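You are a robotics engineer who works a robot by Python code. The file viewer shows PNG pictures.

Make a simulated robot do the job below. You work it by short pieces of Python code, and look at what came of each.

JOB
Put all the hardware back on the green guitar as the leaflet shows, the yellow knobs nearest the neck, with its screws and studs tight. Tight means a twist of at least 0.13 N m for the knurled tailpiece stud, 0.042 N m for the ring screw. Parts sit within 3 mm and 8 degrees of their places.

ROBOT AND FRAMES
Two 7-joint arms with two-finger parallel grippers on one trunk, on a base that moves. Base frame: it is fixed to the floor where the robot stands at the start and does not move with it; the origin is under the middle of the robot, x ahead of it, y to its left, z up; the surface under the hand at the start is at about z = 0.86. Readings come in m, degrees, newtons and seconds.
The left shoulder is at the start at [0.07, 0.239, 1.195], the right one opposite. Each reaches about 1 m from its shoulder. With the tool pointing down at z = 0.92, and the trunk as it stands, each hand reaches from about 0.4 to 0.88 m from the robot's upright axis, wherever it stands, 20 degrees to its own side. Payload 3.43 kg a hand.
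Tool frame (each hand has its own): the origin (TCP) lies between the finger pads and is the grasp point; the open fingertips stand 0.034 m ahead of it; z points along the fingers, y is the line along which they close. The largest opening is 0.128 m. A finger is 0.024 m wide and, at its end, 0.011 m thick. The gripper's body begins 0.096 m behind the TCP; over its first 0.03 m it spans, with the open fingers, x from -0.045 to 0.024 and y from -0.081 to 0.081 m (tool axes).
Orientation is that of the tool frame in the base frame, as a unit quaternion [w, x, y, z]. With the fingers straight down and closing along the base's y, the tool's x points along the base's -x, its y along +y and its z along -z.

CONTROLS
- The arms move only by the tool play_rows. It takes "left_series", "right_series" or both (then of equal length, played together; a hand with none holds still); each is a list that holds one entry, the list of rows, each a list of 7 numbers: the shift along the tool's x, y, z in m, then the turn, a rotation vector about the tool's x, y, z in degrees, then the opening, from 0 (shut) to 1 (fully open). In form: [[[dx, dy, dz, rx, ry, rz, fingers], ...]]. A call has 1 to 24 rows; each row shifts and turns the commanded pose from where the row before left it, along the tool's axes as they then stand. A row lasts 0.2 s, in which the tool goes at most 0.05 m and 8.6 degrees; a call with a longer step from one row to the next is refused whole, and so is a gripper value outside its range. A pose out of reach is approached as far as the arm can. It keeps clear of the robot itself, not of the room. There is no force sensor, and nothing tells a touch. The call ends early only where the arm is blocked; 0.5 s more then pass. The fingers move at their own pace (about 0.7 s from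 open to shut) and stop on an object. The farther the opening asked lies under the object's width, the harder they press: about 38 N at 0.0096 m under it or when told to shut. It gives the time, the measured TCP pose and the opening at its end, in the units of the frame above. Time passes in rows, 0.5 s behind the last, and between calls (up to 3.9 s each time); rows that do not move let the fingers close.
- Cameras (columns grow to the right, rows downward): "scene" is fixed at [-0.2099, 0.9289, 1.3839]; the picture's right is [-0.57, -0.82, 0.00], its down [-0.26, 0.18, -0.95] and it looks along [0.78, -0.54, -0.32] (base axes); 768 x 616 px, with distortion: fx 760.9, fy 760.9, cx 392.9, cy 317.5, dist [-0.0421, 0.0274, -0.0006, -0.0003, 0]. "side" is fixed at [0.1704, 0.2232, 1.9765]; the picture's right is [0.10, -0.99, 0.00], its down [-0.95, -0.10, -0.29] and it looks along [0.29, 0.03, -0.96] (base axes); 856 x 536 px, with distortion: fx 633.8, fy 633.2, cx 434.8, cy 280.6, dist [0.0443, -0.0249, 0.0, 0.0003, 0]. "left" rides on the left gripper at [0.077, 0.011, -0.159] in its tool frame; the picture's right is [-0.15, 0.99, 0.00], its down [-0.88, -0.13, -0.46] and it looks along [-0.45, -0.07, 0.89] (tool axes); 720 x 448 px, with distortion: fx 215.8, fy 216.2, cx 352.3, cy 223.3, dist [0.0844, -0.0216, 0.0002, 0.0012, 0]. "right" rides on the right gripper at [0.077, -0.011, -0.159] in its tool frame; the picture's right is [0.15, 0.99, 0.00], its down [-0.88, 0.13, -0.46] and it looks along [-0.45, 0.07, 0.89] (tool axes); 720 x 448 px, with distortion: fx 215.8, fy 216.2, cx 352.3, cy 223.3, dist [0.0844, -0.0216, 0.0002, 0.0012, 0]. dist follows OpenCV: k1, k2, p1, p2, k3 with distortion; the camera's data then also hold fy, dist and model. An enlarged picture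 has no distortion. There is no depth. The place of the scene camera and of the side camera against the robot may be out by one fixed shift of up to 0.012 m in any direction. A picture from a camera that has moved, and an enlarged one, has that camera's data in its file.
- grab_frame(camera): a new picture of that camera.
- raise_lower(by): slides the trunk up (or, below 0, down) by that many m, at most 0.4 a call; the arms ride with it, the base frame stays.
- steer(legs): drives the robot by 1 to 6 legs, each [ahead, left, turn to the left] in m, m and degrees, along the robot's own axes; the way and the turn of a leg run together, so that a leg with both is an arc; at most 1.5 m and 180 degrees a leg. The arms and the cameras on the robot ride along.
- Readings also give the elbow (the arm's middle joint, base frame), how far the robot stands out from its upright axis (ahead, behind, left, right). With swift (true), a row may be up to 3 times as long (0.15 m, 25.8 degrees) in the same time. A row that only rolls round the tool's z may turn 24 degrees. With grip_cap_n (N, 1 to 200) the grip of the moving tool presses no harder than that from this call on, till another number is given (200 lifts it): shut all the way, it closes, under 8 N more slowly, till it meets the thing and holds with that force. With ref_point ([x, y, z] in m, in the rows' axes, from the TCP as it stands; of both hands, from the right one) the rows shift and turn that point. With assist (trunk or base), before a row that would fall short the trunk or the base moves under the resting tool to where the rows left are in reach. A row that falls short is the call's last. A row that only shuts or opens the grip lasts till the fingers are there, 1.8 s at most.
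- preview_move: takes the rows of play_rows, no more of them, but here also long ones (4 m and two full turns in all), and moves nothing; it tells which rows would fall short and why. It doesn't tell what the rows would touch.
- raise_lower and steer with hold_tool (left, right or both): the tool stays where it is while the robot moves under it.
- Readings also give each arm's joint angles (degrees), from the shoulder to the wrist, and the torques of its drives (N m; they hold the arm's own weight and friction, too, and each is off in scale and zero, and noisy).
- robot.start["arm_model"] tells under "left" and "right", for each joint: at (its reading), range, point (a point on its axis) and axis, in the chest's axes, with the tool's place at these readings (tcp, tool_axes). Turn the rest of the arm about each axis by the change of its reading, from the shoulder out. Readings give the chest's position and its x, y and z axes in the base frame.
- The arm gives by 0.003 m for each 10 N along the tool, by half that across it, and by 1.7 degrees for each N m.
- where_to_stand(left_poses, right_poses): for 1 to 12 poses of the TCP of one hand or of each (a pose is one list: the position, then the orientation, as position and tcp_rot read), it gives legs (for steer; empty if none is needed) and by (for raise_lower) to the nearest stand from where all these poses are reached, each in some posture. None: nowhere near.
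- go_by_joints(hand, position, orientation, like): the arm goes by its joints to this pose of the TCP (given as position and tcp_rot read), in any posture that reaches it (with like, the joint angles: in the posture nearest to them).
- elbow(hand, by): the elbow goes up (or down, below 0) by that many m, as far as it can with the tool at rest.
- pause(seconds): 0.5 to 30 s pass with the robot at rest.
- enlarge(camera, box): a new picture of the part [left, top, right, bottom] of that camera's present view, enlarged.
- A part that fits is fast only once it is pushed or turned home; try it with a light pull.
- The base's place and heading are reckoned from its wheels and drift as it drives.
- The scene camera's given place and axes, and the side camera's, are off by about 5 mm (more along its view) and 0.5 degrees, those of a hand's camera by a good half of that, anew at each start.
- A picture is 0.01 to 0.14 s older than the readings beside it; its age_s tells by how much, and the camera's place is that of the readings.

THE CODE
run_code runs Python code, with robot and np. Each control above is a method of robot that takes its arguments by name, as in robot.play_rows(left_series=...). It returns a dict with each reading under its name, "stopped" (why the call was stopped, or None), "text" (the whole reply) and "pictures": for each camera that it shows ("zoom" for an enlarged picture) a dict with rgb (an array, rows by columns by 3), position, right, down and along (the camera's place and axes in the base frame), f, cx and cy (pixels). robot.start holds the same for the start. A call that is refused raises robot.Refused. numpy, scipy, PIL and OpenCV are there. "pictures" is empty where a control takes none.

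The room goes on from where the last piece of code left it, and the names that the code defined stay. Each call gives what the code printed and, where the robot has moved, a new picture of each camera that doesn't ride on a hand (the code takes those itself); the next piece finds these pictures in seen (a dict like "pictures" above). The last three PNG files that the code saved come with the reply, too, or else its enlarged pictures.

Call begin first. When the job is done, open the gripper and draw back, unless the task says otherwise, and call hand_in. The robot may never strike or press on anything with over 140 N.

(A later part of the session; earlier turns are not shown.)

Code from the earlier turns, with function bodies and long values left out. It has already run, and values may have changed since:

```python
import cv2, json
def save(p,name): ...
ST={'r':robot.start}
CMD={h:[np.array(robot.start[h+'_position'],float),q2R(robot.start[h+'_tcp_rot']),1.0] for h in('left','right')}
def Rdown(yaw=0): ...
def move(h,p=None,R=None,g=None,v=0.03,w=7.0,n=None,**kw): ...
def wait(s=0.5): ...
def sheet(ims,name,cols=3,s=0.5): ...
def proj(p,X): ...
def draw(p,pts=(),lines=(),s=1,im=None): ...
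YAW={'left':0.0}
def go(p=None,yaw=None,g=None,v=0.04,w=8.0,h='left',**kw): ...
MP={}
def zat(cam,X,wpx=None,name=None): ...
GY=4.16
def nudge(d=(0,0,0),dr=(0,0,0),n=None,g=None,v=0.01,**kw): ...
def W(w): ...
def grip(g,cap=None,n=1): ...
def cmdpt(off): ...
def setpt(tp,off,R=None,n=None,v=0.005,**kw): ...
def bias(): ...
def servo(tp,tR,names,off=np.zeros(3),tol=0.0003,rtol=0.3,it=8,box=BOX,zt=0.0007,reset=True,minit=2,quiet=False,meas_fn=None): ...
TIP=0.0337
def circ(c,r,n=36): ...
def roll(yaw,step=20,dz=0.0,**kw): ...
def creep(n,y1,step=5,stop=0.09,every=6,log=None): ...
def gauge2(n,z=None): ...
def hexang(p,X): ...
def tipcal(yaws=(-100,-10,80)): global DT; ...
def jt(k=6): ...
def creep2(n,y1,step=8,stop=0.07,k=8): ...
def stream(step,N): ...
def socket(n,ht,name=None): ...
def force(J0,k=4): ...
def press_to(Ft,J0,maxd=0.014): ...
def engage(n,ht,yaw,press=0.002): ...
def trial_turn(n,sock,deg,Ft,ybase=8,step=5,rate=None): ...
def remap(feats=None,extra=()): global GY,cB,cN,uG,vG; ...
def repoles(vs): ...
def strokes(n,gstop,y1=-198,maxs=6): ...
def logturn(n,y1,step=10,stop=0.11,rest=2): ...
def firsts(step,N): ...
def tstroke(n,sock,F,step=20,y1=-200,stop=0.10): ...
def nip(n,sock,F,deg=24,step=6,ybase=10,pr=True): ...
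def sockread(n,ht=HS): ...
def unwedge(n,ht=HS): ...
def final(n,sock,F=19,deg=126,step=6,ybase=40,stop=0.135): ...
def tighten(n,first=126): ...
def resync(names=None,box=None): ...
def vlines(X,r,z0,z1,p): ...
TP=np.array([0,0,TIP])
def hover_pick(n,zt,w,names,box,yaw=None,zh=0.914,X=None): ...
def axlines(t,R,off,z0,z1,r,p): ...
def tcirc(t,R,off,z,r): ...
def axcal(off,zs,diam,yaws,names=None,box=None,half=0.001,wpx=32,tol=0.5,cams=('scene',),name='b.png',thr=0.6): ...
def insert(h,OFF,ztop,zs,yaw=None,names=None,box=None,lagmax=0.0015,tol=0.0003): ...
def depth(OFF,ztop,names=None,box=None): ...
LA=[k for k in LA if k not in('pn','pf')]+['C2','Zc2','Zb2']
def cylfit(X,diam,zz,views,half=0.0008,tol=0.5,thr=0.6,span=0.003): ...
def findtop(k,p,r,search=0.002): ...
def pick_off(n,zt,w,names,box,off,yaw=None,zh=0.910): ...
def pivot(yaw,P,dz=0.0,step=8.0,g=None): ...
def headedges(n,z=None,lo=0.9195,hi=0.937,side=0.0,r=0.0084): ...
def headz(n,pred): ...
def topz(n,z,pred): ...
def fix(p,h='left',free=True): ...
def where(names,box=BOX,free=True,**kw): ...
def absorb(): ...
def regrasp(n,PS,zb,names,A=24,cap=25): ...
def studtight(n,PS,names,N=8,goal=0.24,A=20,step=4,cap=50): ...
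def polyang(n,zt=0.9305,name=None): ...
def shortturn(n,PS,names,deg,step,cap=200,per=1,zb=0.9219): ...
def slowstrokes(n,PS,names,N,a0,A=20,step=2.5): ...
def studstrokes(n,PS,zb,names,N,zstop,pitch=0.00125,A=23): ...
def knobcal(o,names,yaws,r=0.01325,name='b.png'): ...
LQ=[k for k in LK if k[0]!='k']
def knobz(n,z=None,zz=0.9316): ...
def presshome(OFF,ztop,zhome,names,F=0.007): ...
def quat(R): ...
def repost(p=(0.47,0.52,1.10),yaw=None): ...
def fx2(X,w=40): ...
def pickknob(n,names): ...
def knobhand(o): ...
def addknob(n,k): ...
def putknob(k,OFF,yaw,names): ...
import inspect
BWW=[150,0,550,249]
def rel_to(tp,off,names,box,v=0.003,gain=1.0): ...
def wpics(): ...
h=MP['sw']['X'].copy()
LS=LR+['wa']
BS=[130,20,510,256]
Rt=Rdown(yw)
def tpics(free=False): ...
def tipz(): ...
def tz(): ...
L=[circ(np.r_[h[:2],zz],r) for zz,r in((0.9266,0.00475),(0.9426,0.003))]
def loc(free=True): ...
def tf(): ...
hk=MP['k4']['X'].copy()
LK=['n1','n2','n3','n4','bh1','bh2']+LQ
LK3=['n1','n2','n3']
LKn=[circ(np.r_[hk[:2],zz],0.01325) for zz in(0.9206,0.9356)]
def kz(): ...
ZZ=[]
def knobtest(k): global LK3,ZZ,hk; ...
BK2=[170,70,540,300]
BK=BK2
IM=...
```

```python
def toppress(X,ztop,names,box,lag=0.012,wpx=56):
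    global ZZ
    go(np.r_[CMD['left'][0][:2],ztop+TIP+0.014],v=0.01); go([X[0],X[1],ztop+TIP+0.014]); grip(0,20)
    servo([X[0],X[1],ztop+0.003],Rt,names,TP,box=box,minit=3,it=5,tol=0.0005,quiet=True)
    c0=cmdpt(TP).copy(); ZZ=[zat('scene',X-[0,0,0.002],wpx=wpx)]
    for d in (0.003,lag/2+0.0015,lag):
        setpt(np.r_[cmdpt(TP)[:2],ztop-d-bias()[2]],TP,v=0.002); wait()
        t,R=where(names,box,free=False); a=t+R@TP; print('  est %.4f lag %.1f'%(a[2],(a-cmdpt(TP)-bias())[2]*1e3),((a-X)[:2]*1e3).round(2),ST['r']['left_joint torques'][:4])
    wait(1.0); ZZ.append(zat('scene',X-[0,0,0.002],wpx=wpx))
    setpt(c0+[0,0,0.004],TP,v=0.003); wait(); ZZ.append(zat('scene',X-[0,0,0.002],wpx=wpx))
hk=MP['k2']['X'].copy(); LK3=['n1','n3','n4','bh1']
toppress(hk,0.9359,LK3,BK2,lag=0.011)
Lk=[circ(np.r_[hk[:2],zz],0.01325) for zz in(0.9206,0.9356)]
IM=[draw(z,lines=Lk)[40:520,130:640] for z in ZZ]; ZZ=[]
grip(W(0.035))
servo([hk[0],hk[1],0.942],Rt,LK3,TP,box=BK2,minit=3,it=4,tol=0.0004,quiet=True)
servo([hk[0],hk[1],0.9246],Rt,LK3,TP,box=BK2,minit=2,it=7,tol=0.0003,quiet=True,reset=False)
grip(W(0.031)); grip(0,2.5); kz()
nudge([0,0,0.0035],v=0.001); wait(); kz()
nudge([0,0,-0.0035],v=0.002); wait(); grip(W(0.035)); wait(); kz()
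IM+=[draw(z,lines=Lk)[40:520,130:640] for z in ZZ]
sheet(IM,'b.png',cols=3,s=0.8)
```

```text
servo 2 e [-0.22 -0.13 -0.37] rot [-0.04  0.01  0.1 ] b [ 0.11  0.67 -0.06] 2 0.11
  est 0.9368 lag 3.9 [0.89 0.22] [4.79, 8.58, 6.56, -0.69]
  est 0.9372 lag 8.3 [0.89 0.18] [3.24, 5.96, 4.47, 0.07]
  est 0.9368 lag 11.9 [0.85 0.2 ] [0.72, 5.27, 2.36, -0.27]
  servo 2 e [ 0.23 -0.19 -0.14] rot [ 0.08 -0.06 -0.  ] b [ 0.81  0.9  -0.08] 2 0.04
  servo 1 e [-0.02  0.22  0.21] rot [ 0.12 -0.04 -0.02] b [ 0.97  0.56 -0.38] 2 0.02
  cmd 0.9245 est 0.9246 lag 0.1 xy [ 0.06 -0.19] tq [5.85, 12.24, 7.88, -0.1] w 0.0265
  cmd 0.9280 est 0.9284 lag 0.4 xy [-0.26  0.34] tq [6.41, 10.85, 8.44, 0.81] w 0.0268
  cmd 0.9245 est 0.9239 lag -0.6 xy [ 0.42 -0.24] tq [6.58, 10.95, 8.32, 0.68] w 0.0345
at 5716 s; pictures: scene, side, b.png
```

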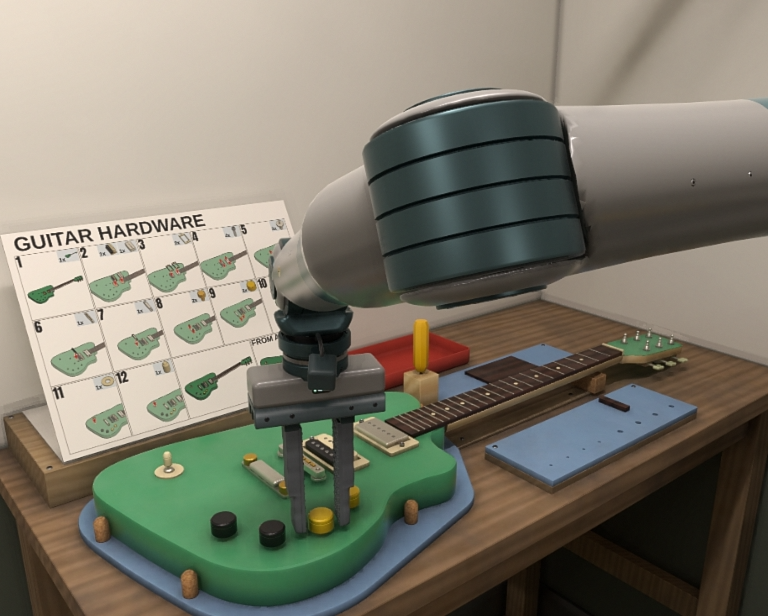

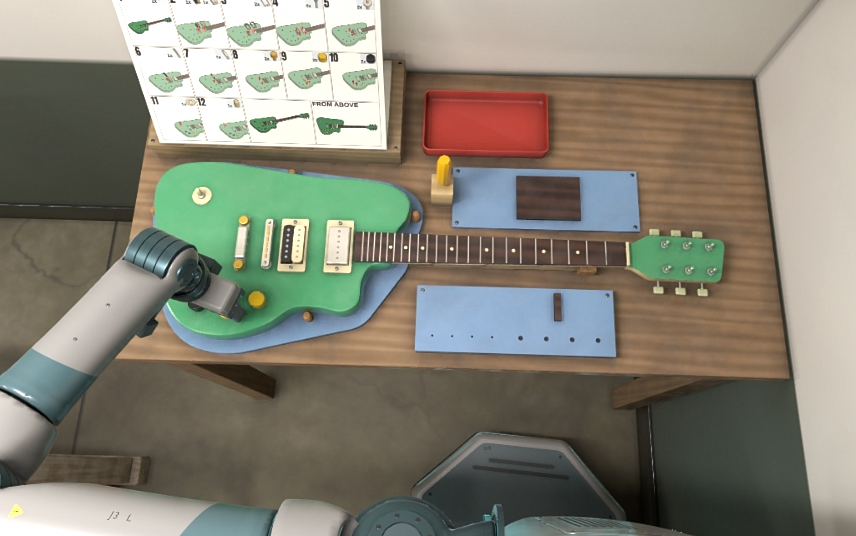

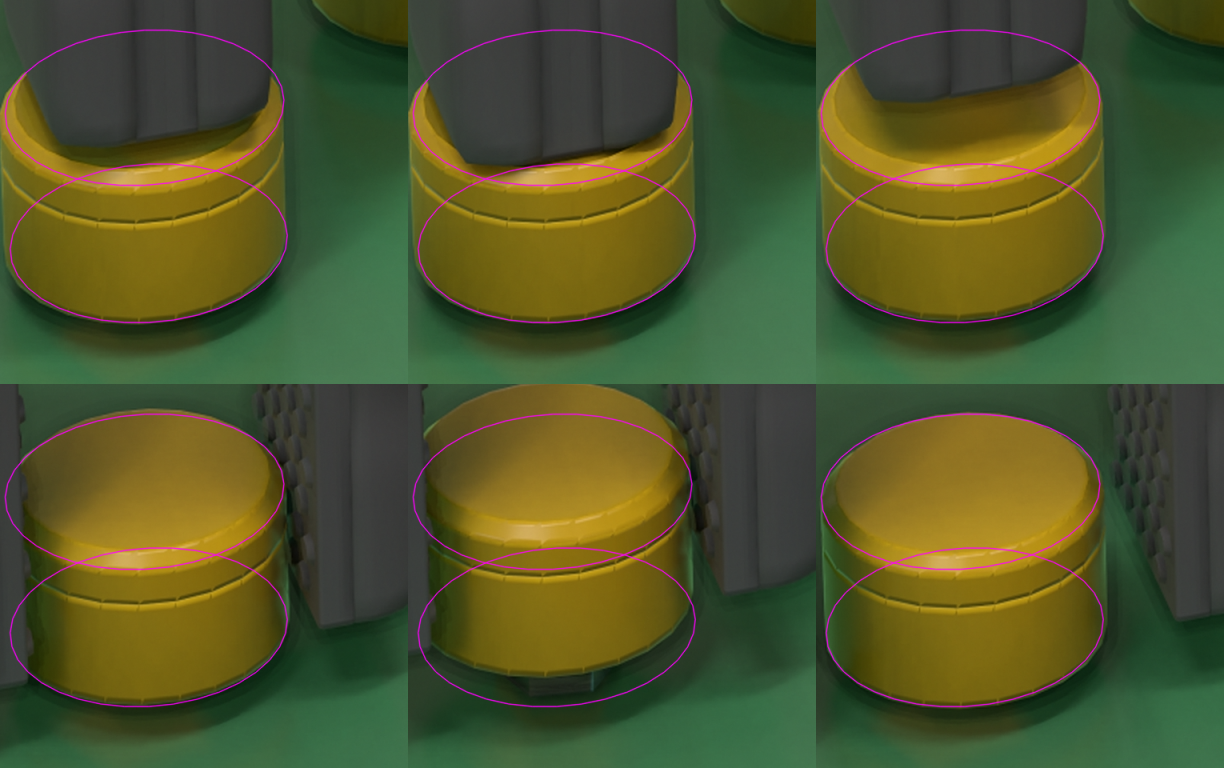

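```python
PARK=np.array([0.47,0.47,1.06])
def park():
    go(np.r_[CMD['left'][0][:2],max(CMD['left'][0][2],0.99)],v=0.01); go(np.r_[CMD['left'][0][:2],1.06]); go(PARK); wait()
def two(X,w=(48,30)): return [zat('scene',X,wpx=w[0]),zat('side',X,wpx=w[1])]
def shift3(A,B,X,rad):
    """3D shift of the thing round X between picture pairs A and B"""
    M=[];b=[];out=[]
    for p,q in zip(A,B):
        uv=proj(p,X); s=np.linalg.norm(proj(p,X+np.array(p['right'])*rad)-uv)
        ga,gb=[cv2.GaussianBlur(cv2.cvtColor(i['rgb'],cv2.COLOR_RGB2GRAY).astype(np.float32),(0,0),1.5) for i in(p,q)]
        ga,gb=[np.sqrt(np.hypot(cv2.Sobel(g,cv2.CV_32F,1,0),cv2.Sobel(g,cv2.CV_32F,0,1))) for g in(ga,gb)]
        m=np.zeros(ga.shape,np.uint8); cv2.circle(m,(int(uv[0]),int(uv[1])),int(s),1,-1)
        c,Wm=cv2.findTransformECC(ga,gb,np.eye(2,3,dtype=np.float32),cv2.MOTION_TRANSLATION,(3,100,1e-5),m,5)
        J=np.array([(proj(p,X+d*1e-3)-uv) for d in np.eye(3)]).T; M.append(J); b.append(Wm[:,2]); out.append((Wm[:,2].round(1),round(c,2)))
    d=np.linalg.lstsq(np.vstack(M),np.concatenate(b),rcond=None)[0]; print('shift mm',d.round(2),out); return d
Xk=np.r_[hk[:2],0.929]
park(); A0=two(Xk)
toppress(hk,0.9359,LK3,BK2,lag=0.011)
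park(); A1=two(Xk); shift3(A0,A1,Xk,0.016)
sheet([draw(z,lines=Lk) for z in A0+A1],'b.png',cols=2,s=0.8)
```

```text
servo 4 e [0.16 0.7  0.25] rot [ 0.07 -0.1   0.08] b [ 1.44  1.3  -0.03] 2 0.06
  est 0.9369 lag 4.0 [ 0.18 -0.43] [3.45, 10.02, 6.44, 1.28]
  est 0.9373 lag 8.4 [-0.02 -0.42] [1.74, 8.38, 3.35, 0.31]
  est 0.9369 lag 12.0 [ 0.11 -0.4 ] [0.13, 5.24, 1.7, 0.67]
shift mm [-0.03  0.23  0.51] [(array([-3. , -5.2], dtype=float32), 0.99), (array([-3.6, -1.1], dtype=float32), 0.99)]
at 5742 s; pictures: scene, side, b.png
```

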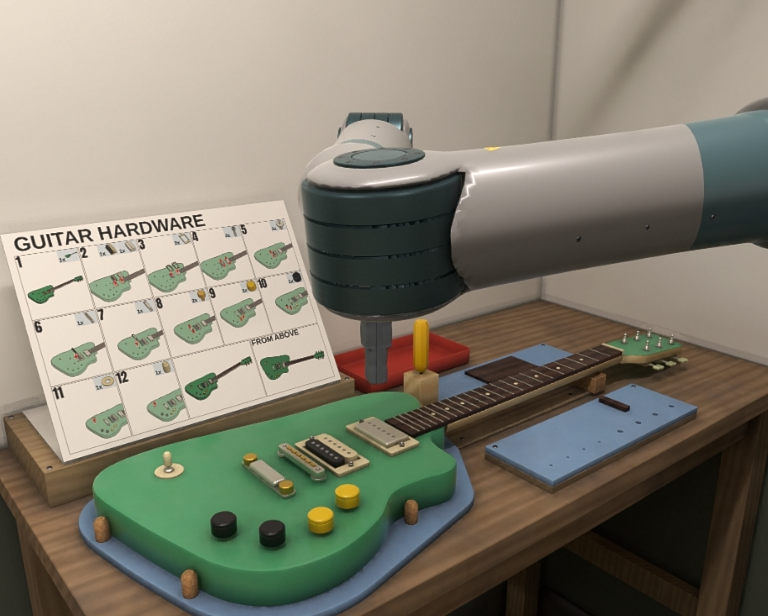

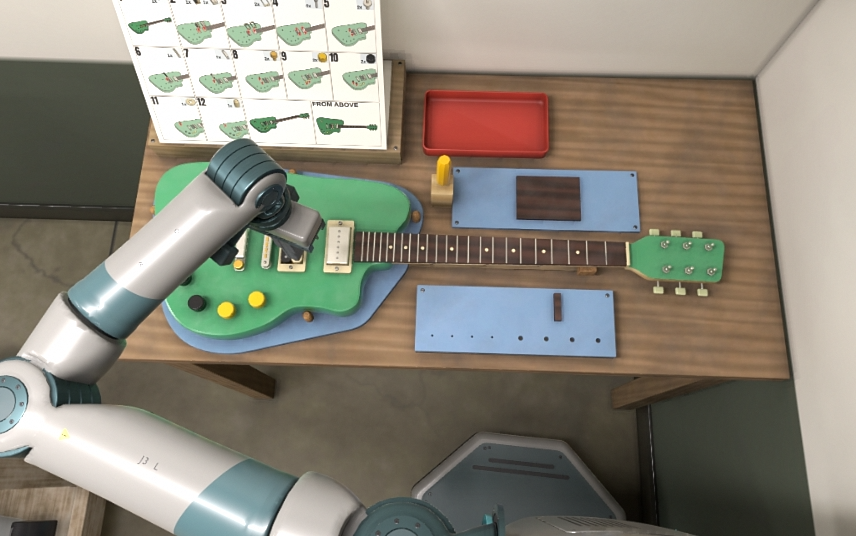

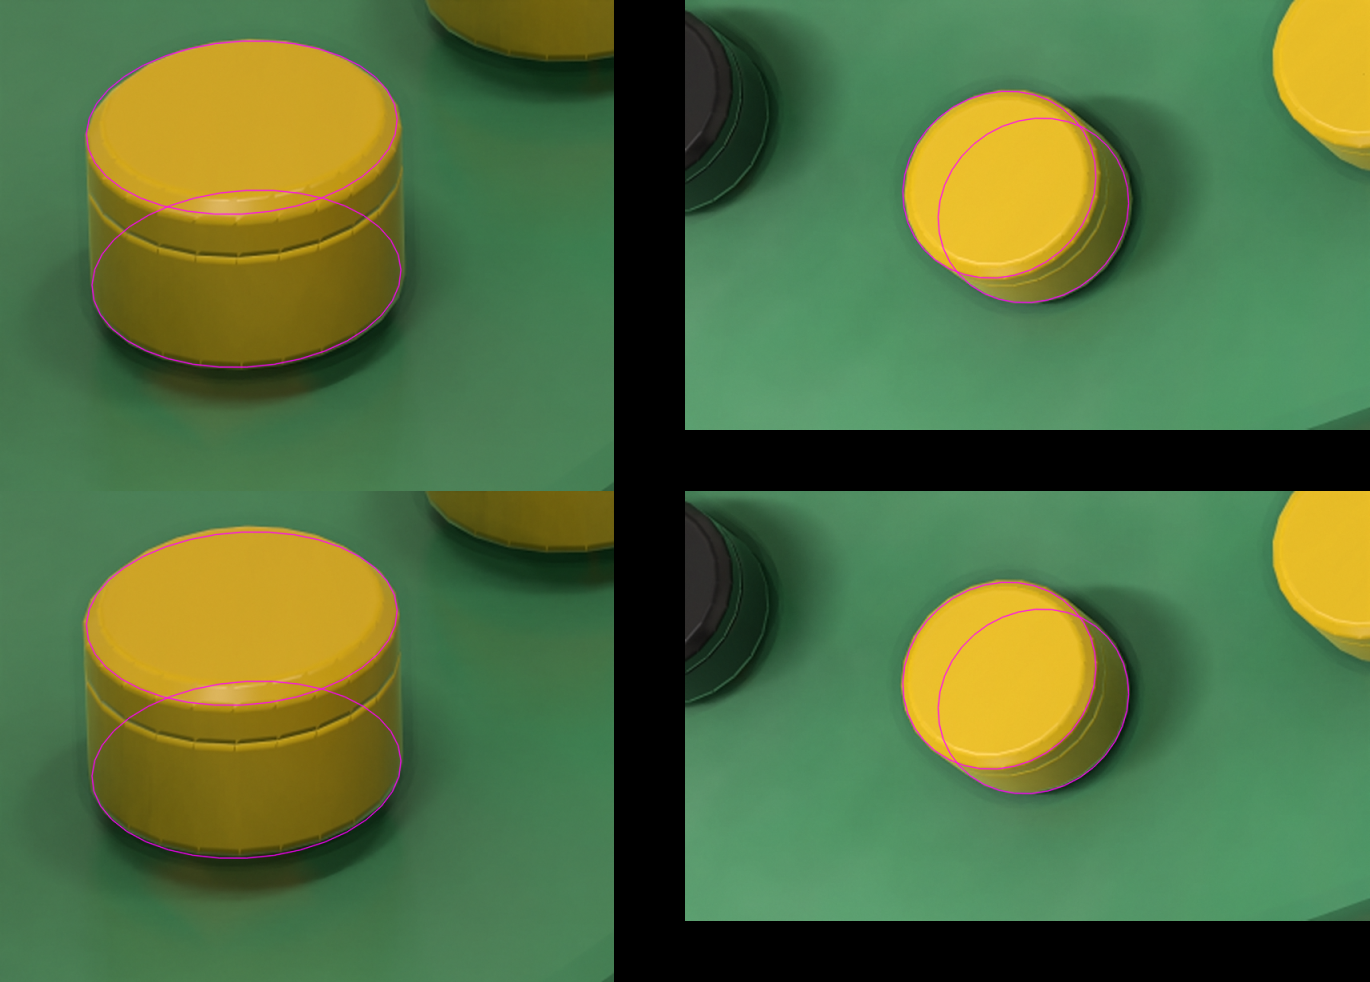

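```python
Xs=np.r_[h[:2],0.9375]
B0=two(Xs,(32,20))
go([0.58,0.66,1.06]); go([h[0],h[1],1.0]); wait(); resync(); move('left',R=Rdown(YAW['left']))
toppress(h,0.9426,LS,BS,lag=0.008,wpx=48)
park(); B1=two(Xs,(32,20)); shift3(B0,B1,Xs,0.007)
sheet([draw(z,lines=L) for z in B0+B1],'b.png',cols=2,s=0.8)
```

```text
resync [2.  2.4 0.2] [-0.15  0.07  0.13]
  servo 1 e [ 0.33 -0.26  0.01] rot [-0.08  0.06  0.03] b [-0.72 -0.81  0.05] 9 0.31
  servo 3 e [ 0.14 -0.43  0.24] rot [-0.07 -0.    0.12] b [-1.   -0.58 -0.  ] 9 0.36
  est 0.9419 lag 2.3 [-0.03  0.15] [14.31, 6.99, 6.82, 1.33]
  est 0.9419 lag 4.8 [-0.24  0.12] [11.69, 7.37, 5.4, 1.31]
  est 0.9418 lag 7.2 [0.03 0.4 ] [11.0, 5.06, 5.09, 0.86]
shift mm [ 0.66 -0.09 -0.24] [(array([ 0., -0.], dtype=float32), 1.0), (array([ 0.9, -6.1], dtype=float32), 0.16)]
at 5769 s; pictures: scene, side, b.png
```

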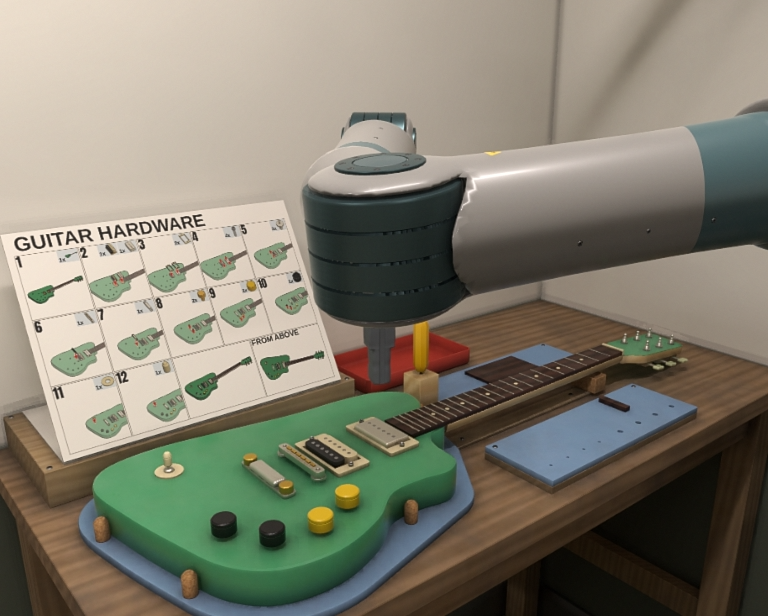

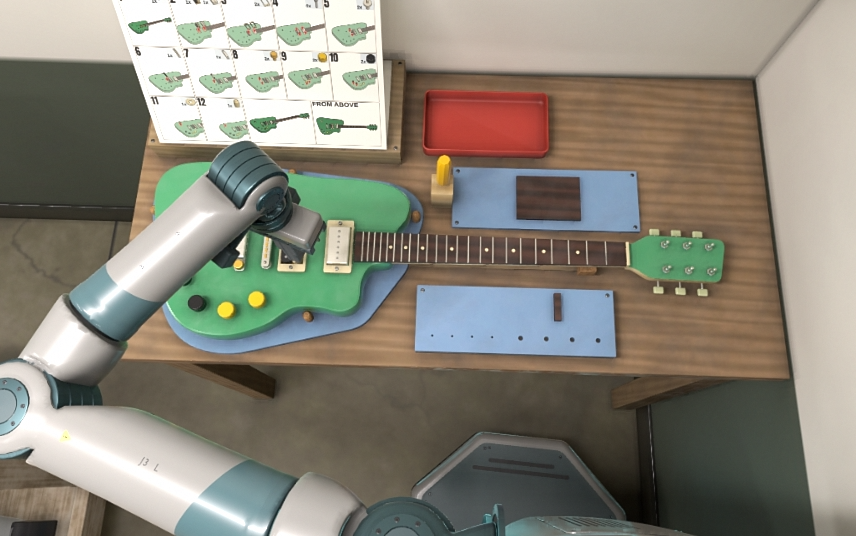

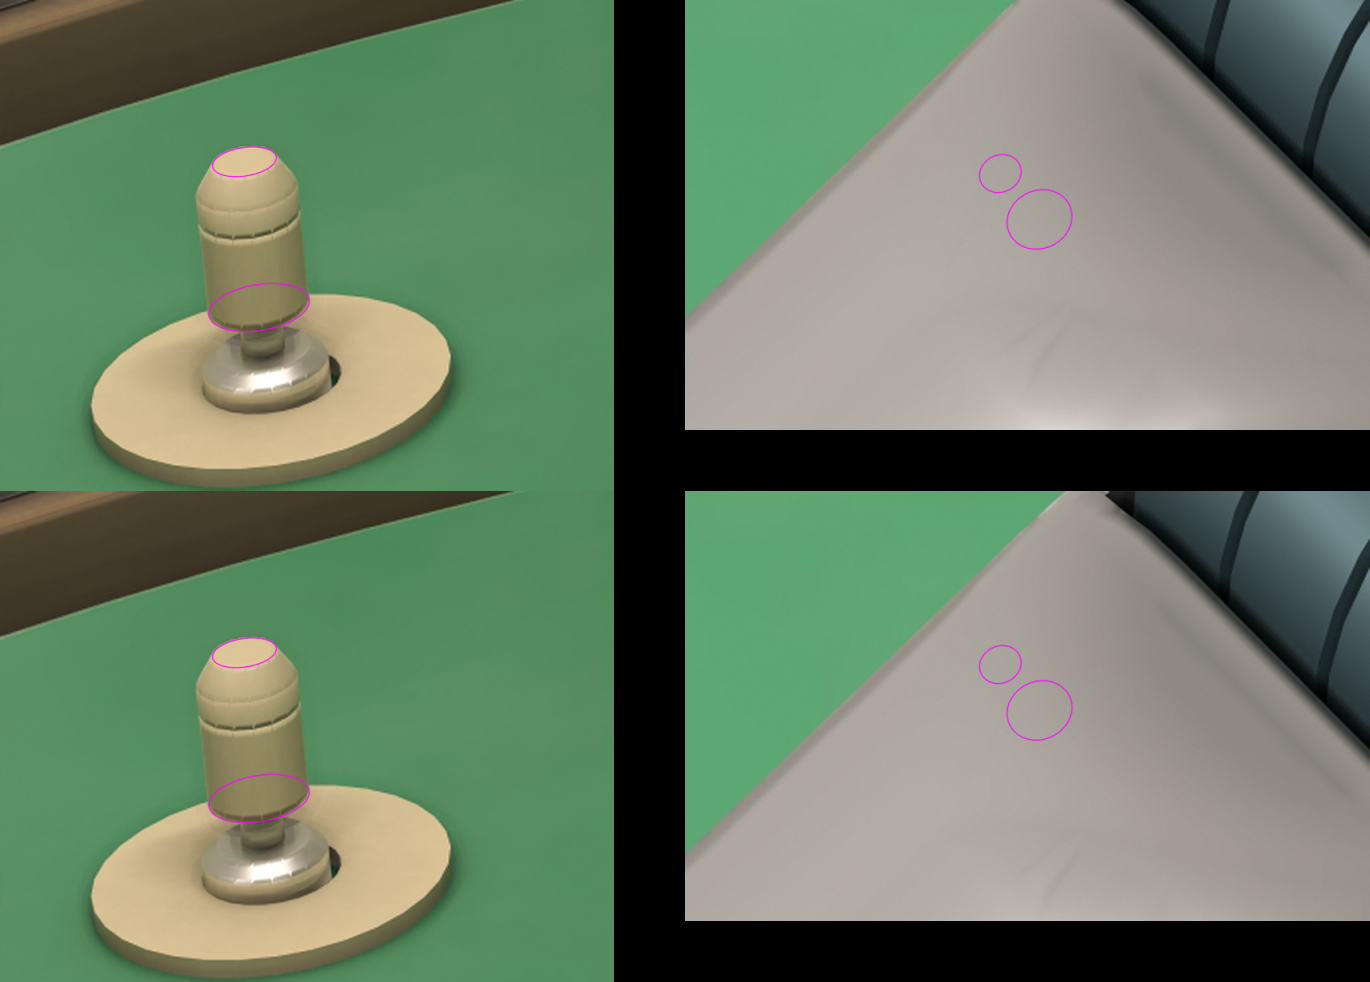

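```python
import os,glob
from PIL import Image
fs=sorted(glob.glob('pics/*zoom.png'),key=lambda f:int(os.path.basename(f).split('_')[0])); print(len(fs),fs[:2],fs[-3:])
rec=[f for f in fs if int(os.path.basename(f).split('_')[0])>10150]
print(len(rec)); 
if rec:
    im=Image.open(rec[-1]); print(im.size,im.info)
```

```text
2661 ['pics/002_zoom.png', 'pics/003_zoom.png'] ['pics/10924_zoom.png', 'pics/10929_zoom.png', 'pics/10930_zoom.png']
252
(856, 537) {}
at 5769 s; pictures: none, as the robot has not moved
```

```python
ref=zat('scene',h-[0,0,0.002],wpx=48); gref=cv2.cvtColor(ref['rgb'],cv2.COLOR_RGB2GRAY).astype(np.float32)
def hp(g): 
    g=cv2.GaussianBlur(g,(0,0),1.0); return g-cv2.GaussianBlur(g,(0,0),4)
Href=hp(gref); base=Href[400:480,250:420]; seam=Href[240:275,282:362]
sc=np.linalg.norm(proj(ref,h+[0,0,0.001])-proj(ref,h)); print('px/mm z',sc)
rows=[];crops=[]
for f in rec:
    im=np.array(Image.open(f).convert('RGB'))
    if im.shape[:2]!=ref['rgb'].shape[:2]: continue
    H=hp(cv2.cvtColor(im,cv2.COLOR_RGB2GRAY).astype(np.float32))
    r=cv2.matchTemplate(H[395:485,245:425],base,cv2.TM_CCOEFF_NORMED)
    if r.max()<0.5: continue
    r2=cv2.matchTemplate(H[180:300,262:382],seam,cv2.TM_CCOEFF_NORMED); r2=cv2.resize(r2,None,fx=5,fy=5,interpolation=cv2.INTER_CUBIC)
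    i,j=np.unravel_index(np.argmax(r2),r2.shape); dy=(i+0.5)/5-0.5-60; dx=(j+0.5)/5-0.5-20
    print(f,'base %.2f'%r.max(),'seam q %.2f'%r2.max(),'up %.2f mm'%(-dy/sc),'right %.2f mm'%(dx/13.3))
    c=np.ascontiguousarray(im[100:430,235:415]); cv2.putText(c,os.path.basename(f)[:5],(2,14),0,0.5,(255,255,255),1); cv2.line(c,(0,157),(179,157),(255,0,255),1); crops.append(c)
sheet(crops,'b.png',cols=10,s=0.85)
```

```text
px/mm z 11.463582391886028
pics/10156_zoom.png base 0.85 seam q 0.46 up 2.06 mm right -0.54 mm
pics/10181_zoom.png base 0.69 seam q 0.97 up -0.49 mm right 0.35 mm
pics/10184_zoom.png base 0.69 seam q 0.97 up -0.49 mm right 0.35 mm
pics/10190_zoom.png base 0.69 seam q 0.96 up -0.65 mm right 0.18 mm
pics/10194_zoom.png base 0.68 seam q 0.97 up -0.66 mm right 0.18 mm
pics/10198_zoom.png base 0.69 seam q 0.97 up -0.37 mm right 0.12 mm
pics/10202_zoom.png base 0.70 seam q 0.97 up 0.38 mm right 0.11 mm
pics/10207_zoom.png base 0.74 seam q 0.96 up 3.65 mm right 0.33 mm
pics/10248_zoom.png base 0.68 seam q 0.97 up -1.08 mm right 0.26 mm
pics/10252_zoom.png base 0.68 seam q 0.97 up -0.75 mm right 0.45 mm
pics/10260_zoom.png base 0.67 seam q 0.97 up -0.85 mm right 0.00 mm
pics/10267_zoom.png base 0.70 seam q 0.98 up 0.21 mm right -0.23 mm
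pics/10274_zoom.png base 0.73 seam q 0.97 up 1.87 mm right -0.47 mm
pics/10288_zoom.png base 0.69 seam q 0.97 up -0.68 mm right -0.65 mm
pics/10302_zoom.png base 0.69 seam q 0.95 up -0.98 mm right -0.12 mm
pics/10318_zoom.png base 0.61 seam q 0.97 up -1.08 mm right -0.12 mm
pics/10322_zoom.png base 0.68 seam q 0.96 up 2.39 mm right -0.29 mm
pics/10335_zoom.png base 0.72 seam q 0.96 up 4.24 mm right -1.01 mm
pics/10339_zoom.png base 0.72 seam q 0.96 up 4.24 mm right -1.01 mm
pics/10346_zoom.png base 0.81 seam q 0.98 up -0.24 mm right 0.05 mm
pics/10359_zoom.png base 0.95 seam q 0.99 up -0.23 mm right 0.11 mm
pics/10397_zoom.png base 0.65 seam q 0.96 up -0.31 mm right 0.23 mm
pics/10415_zoom.png base 0.66 seam q 0.93 up 0.31 mm right -0.09 mm
pics/10433_zoom.png base 0.67 seam q 0.96 up 0.31 mm right 0.12 mm
pics/10440_zoom.png base 0.67 seam q 0.96 up 0.31 mm right 0.06 mm
pics/10456_zoom.png base 0.71 seam q 0.99 up 3.18 mm right -0.84 mm
pics/10460_zoom.png base 0.62 seam q 0.95 up -1.36 mm right -0.20 mm
pics/10467_zoom.png base 0.80 seam q 0.98 up -0.12 mm right 0.26 mm
pics/10488_zoom.png base 0.94 seam q 0.99 up -0.12 mm right 0.27 mm
pics/10497_zoom.png base 0.93 seam q 0.98 up -0.05 mm right 0.42 mm
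pics/10513_zoom.png base 0.93 seam q 0.98 up -0.05 mm right 0.71 mm
pics/10517_zoom.png base 0.95 seam q 0.96 up -0.12 mm right 0.27 mm
pics/10549_zoom.png base 0.68 seam q 0.94 up -0.05 mm right 0.29 mm
pics/10554_zoom.png base 0.74 seam q 0.98 up 2.76 mm right -0.36 mm
pics/10558_zoom.png base 0.75 seam q 0.98 up 3.86 mm right -0.11 mm
pics/10565_zoom.png base 0.86 seam q 0.99 up -0.02 mm right -0.05 mm
pics/10910_zoom.png base 0.94 seam q 0.98 up -0.00 mm right -0.03 mm
pics/10921_zoom.png base 0.93 seam q 0.98 up 0.05 mm right -0.03 mm
pics/10924_zoom.png base 0.95 seam q 0.99 up 0.02 mm right 0.02 mm
at 5769 s; pictures: b.png
```

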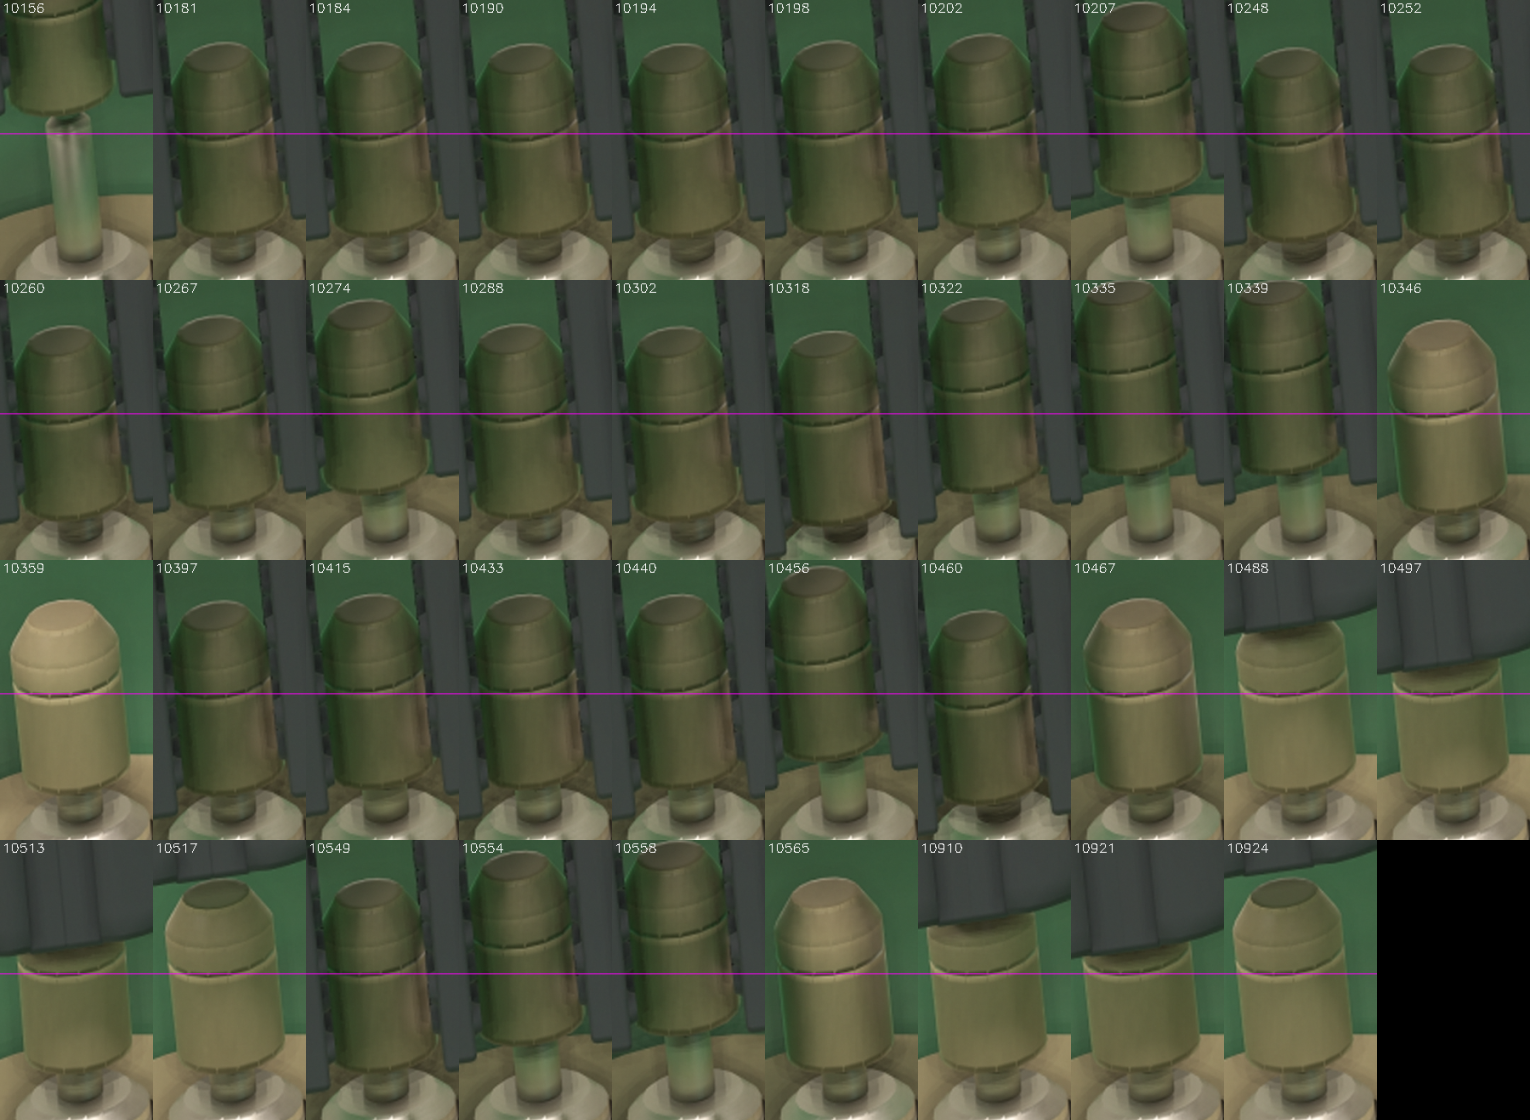

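```python
def tipsig(tag=''):
    z=zat('scene',h-[0,0,0.002],wpx=48); H=hp(cv2.cvtColor(z['rgb'],cv2.COLOR_RGB2GRAY).astype(np.float32))
    r2=cv2.matchTemplate(H[180:300,262:382],seam,cv2.TM_CCOEFF_NORMED); r2=cv2.resize(r2,None,fx=5,fy=5,interpolation=cv2.INTER_CUBIC)
    i,j=np.unravel_index(np.argmax(r2),r2.shape); dy=(i+0.5)/5-0.5-60; dx=(j+0.5)/5-0.5-20
    print('  sig',tag,'q %.2f'%r2.max(),'up %.2f'%(-dy/sc),'right %.2f'%(dx/13.3),'w',ST['r']['left_gripper_width'],'tq1',ST['r']['left_joint torques'][0])
    c=np.ascontiguousarray(z['rgb'][100:430,235:415]); cv2.putText(c,tag,(2,14),0,0.5,(255,255,255),1); cv2.line(c,(0,157),(179,157),(255,0,255),1); CR.append(c); return -dy/sc
CR=[]
go([0.58,0.66,1.06],g=W(0.022)); go([h[0],h[1],0.99]); wait(); resync(); move('left',R=Rdown(YAW['left']))
OT=np.array([0,0,TIP+0.003])
servo([h[0],h[1],0.943],Rt,LS,OT,box=BS,minit=3,it=4,tol=0.0004,quiet=True)
servo([h[0],h[1],0.9266],Rt,LS,OT,box=BS,minit=2,it=7,tol=0.0003,quiet=True,reset=False)
tipsig('open'); grip(0,25); tipsig('grip')
nudge([0,0,-0.003],v=0.003); wait(); tipsig('press'); wait(2.0); tipsig('press2')
nudge([0,0,0.003],v=0.003); wait(); tipsig('relax'); grip(W(0.022)); wait(); u=tipsig('openA'); wait(3); u=tipsig('openA2')
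if u<0.22:
    roll(20); wait(); grip(0,25); nudge([0,0,-0.003],v=0.003); wait(); roll(-16.6,step=10); wait(); tipsig('turned')
    nudge([0,0,0.003],v=0.003); wait(); tipsig('relax'); grip(W(0.022)); wait(); u=tipsig('openB')
sheet(CR,'b.png',cols=10,s=0.85)
```

```text
resync [-0.2 -0.3 -0.5] [0.02 0.11 0.1 ]
  servo 1 e [ 0.13  0.23 -0.63] rot [-0.13 -0.08  0.1 ] b [-1.29 -0.19  1.37] 10 0.44
  servo 3 e [ 0.24  0.32 -0.02] rot [-0.13 -0.1   0.08] b [-1.32 -0.63  1.22] 10 0.52
  servo 1 e [ 0.07 -0.21 -0.36] rot [-0.07 -0.05  0.03] b [-1.21 -0.18  1.57] 7 0.51
  sig open q 0.99 up -0.00 right -0.03 w 0.0222 tq1 15.61
  sig grip q 0.97 up -0.03 right -0.12 w 0.0085 tq1 15.66
  sig press q 0.96 up -0.03 right -0.12 w 0.0085 tq1 13.61
  sig press2 q 0.97 up 0.03 right -0.12 w 0.0085 tq1 13.33
  sig relax q 0.96 up 0.05 right -0.11 w 0.0085 tq1 15.44
  sig openA q 0.99 up -0.02 right -0.09 w 0.0222 tq1 15.79
  sig openA2 q 0.99 up -0.02 right -0.09 w 0.0222 tq1 15.31
  sig turned q 0.94 up 0.12 right 0.05 w 0.0085 tq1 13.98
  sig relax q 0.96 up 0.14 right -0.09 w 0.0085 tq1 15.86
  sig openB q 0.98 up -0.02 right -0.11 w 0.0224 tq1 15.03
at 5803 s; pictures: scene, side, b.png
```

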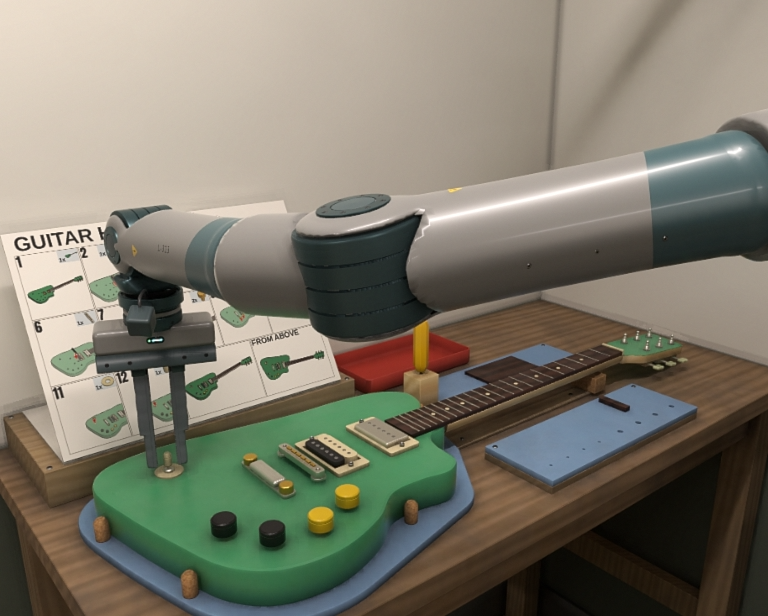

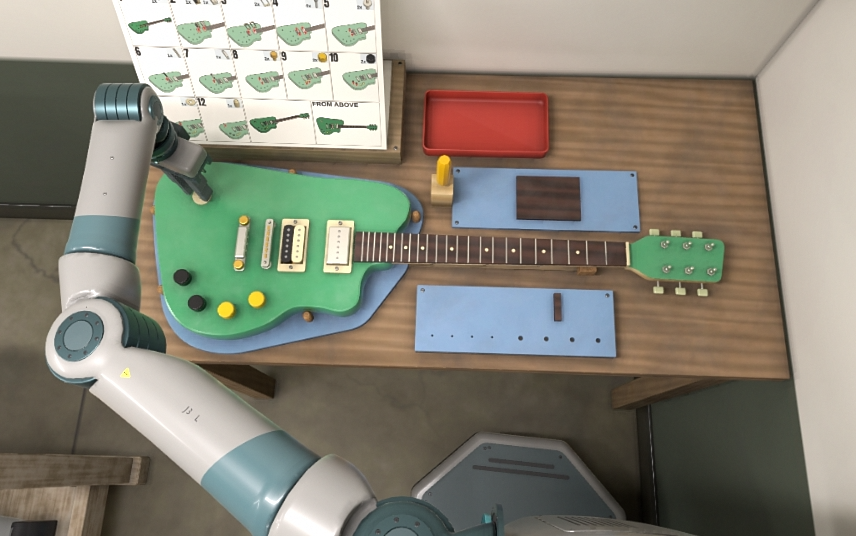

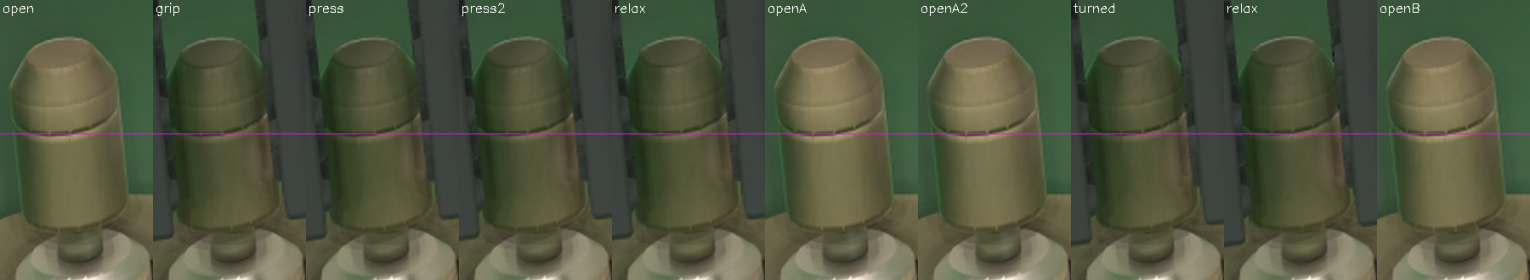

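```python
big=[CR[6][110:290],CR[9][110:290]]
CR=[]
t,R=servo([h[0],h[1],0.9266],Rt,LS,OT,box=BS,minit=2,it=6,tol=0.0003,quiet=True,reset=False)
grip(W(0.014)); grip(0,1); wait(1.5); tipsig('grip1N'); a0=tz()
for k in range(3):
    nudge([0,0,0.001],v=0.001); wait(); u=tipsig('pull%d'%k); tz()
    if u>0.6: break
grip(W(0.022)) if u<0.6 else None
tipsig('end')
sheet(big,'a.png',cols=2,s=3); sheet(CR,'b.png',cols=10,s=0.85)
```

```text
servo 4 e [-0.05  0.29  0.07] rot [-0.09  0.16  0.05] b [-0.76 -0.53  0.96] 7 0.6
  sig grip1N q 0.97 up 0.03 right 0.05 w 0.01 tq1 14.94
  cmd 0.9266 est 0.9262 meas 0.9260 lag -0.4 xy [-0.49 -0.8 ] tq [14.94, 7.53, 7.64, 2.32]
  sig pull0 q 0.98 up 0.03 right 0.05 w 0.0099 tq1 15.6
  cmd 0.9276 est 0.9261 meas 0.9260 lag -1.4 xy [-0.46 -0.87] tq [15.6, 7.3, 7.72, 2.01]
  sig pull1 q 0.98 up 0.03 right 0.06 w 0.0099 tq1 16.1
  cmd 0.9286 est 0.9274 meas 0.9259 lag -1.1 xy [ 0.42 -0.81] tq [16.1, 8.11, 8.0, 2.59]
  sig pull2 q 0.97 up -0.00 right 0.03 w 0.0096 tq1 16.26
  cmd 0.9296 est 0.9286 meas 0.9277 lag -1.0 xy [-0.47 -0.45] tq [16.26, 8.43, 7.83, 1.58]
  sig end q 0.99 up -0.02 right -0.09 w 0.022 tq1 15.28
at 5824 s; pictures: scene, side, a.png, b.png
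```

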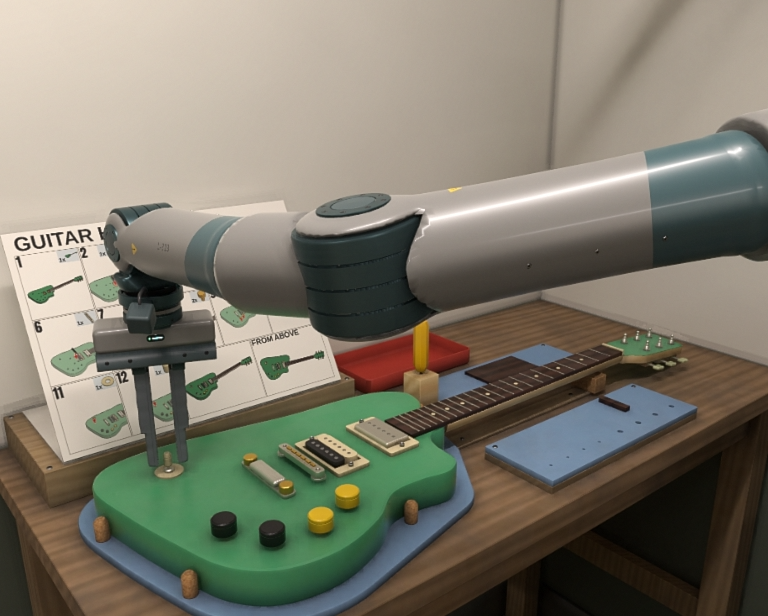

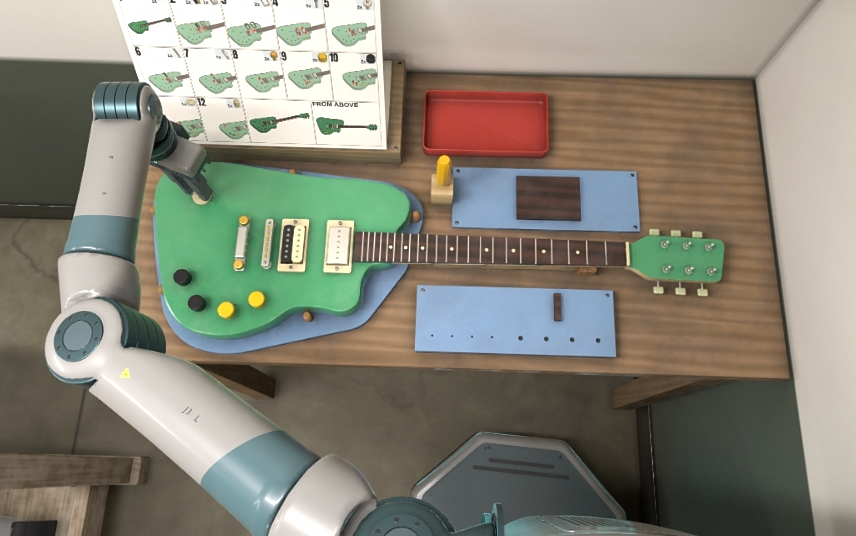

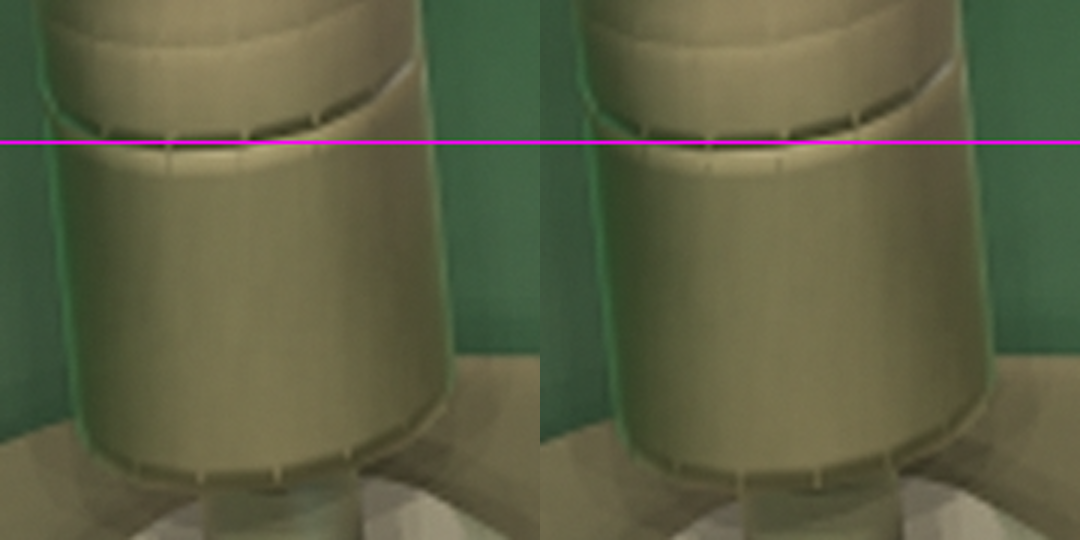

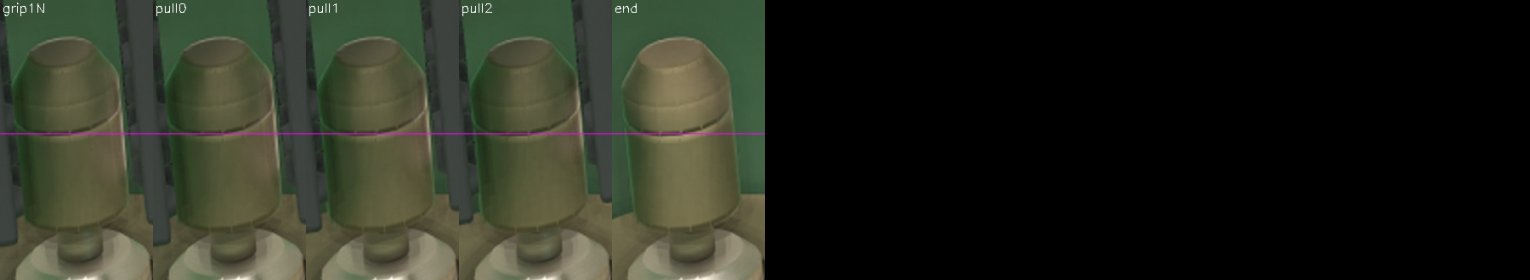

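```python
nudge([0,0,0.03],v=0.01); grip(W(0.022),20)
go(np.r_[CMD['left'][0][:2],1.06]); print(ST['r']['left_elbow'],ST['r']['left_joint angles'])
PK=np.array([0.47,0.20,1.08])
def park2():
    go(np.r_[CMD['left'][0][:2],1.08]); go(PK,GY); wait()
park2(); print(ST['r']['left_elbow'],ST['r']['left_joint angles'])
XC=(MP['C0']['X']+MP['C5']['X'])/2; XZ=(MP['Zc0']['X']+MP['Zc5']['X']+MP['Zb0']['X']+MP['Zb5']['X'])/4; XB=(MP['bh1']['X']+MP['bh2']['X'])/2
print(XC,XZ,XB)
ITEMS=dict(C=(XC,(80,70),0.018),Z=(XZ,(80,70),0.018),B=(XB,(80,70),0.012))
P0={k:two(v[0],v[1]) for k,v in ITEMS.items()}
sheet([P0[k][i] for i in(0,1) for k in P0],'a.png',cols=3,s=0.6)
```

```text
[0.2647, 0.6191, 1.2712] [74.6, 66.8, -66.4, 63.2, 80.3, -95.5, -21.9]
[0.3918, 0.5195, 1.2597] [79.3, 45.2, -75.1, 129.4, 88.2, -100.6, 87.0]
[0.5262 0.4273 0.9287] [0.5207 0.507  0.929 ] [0.5175 0.5507 0.9306]
at 5831 s; pictures: scene, side, a.png
```

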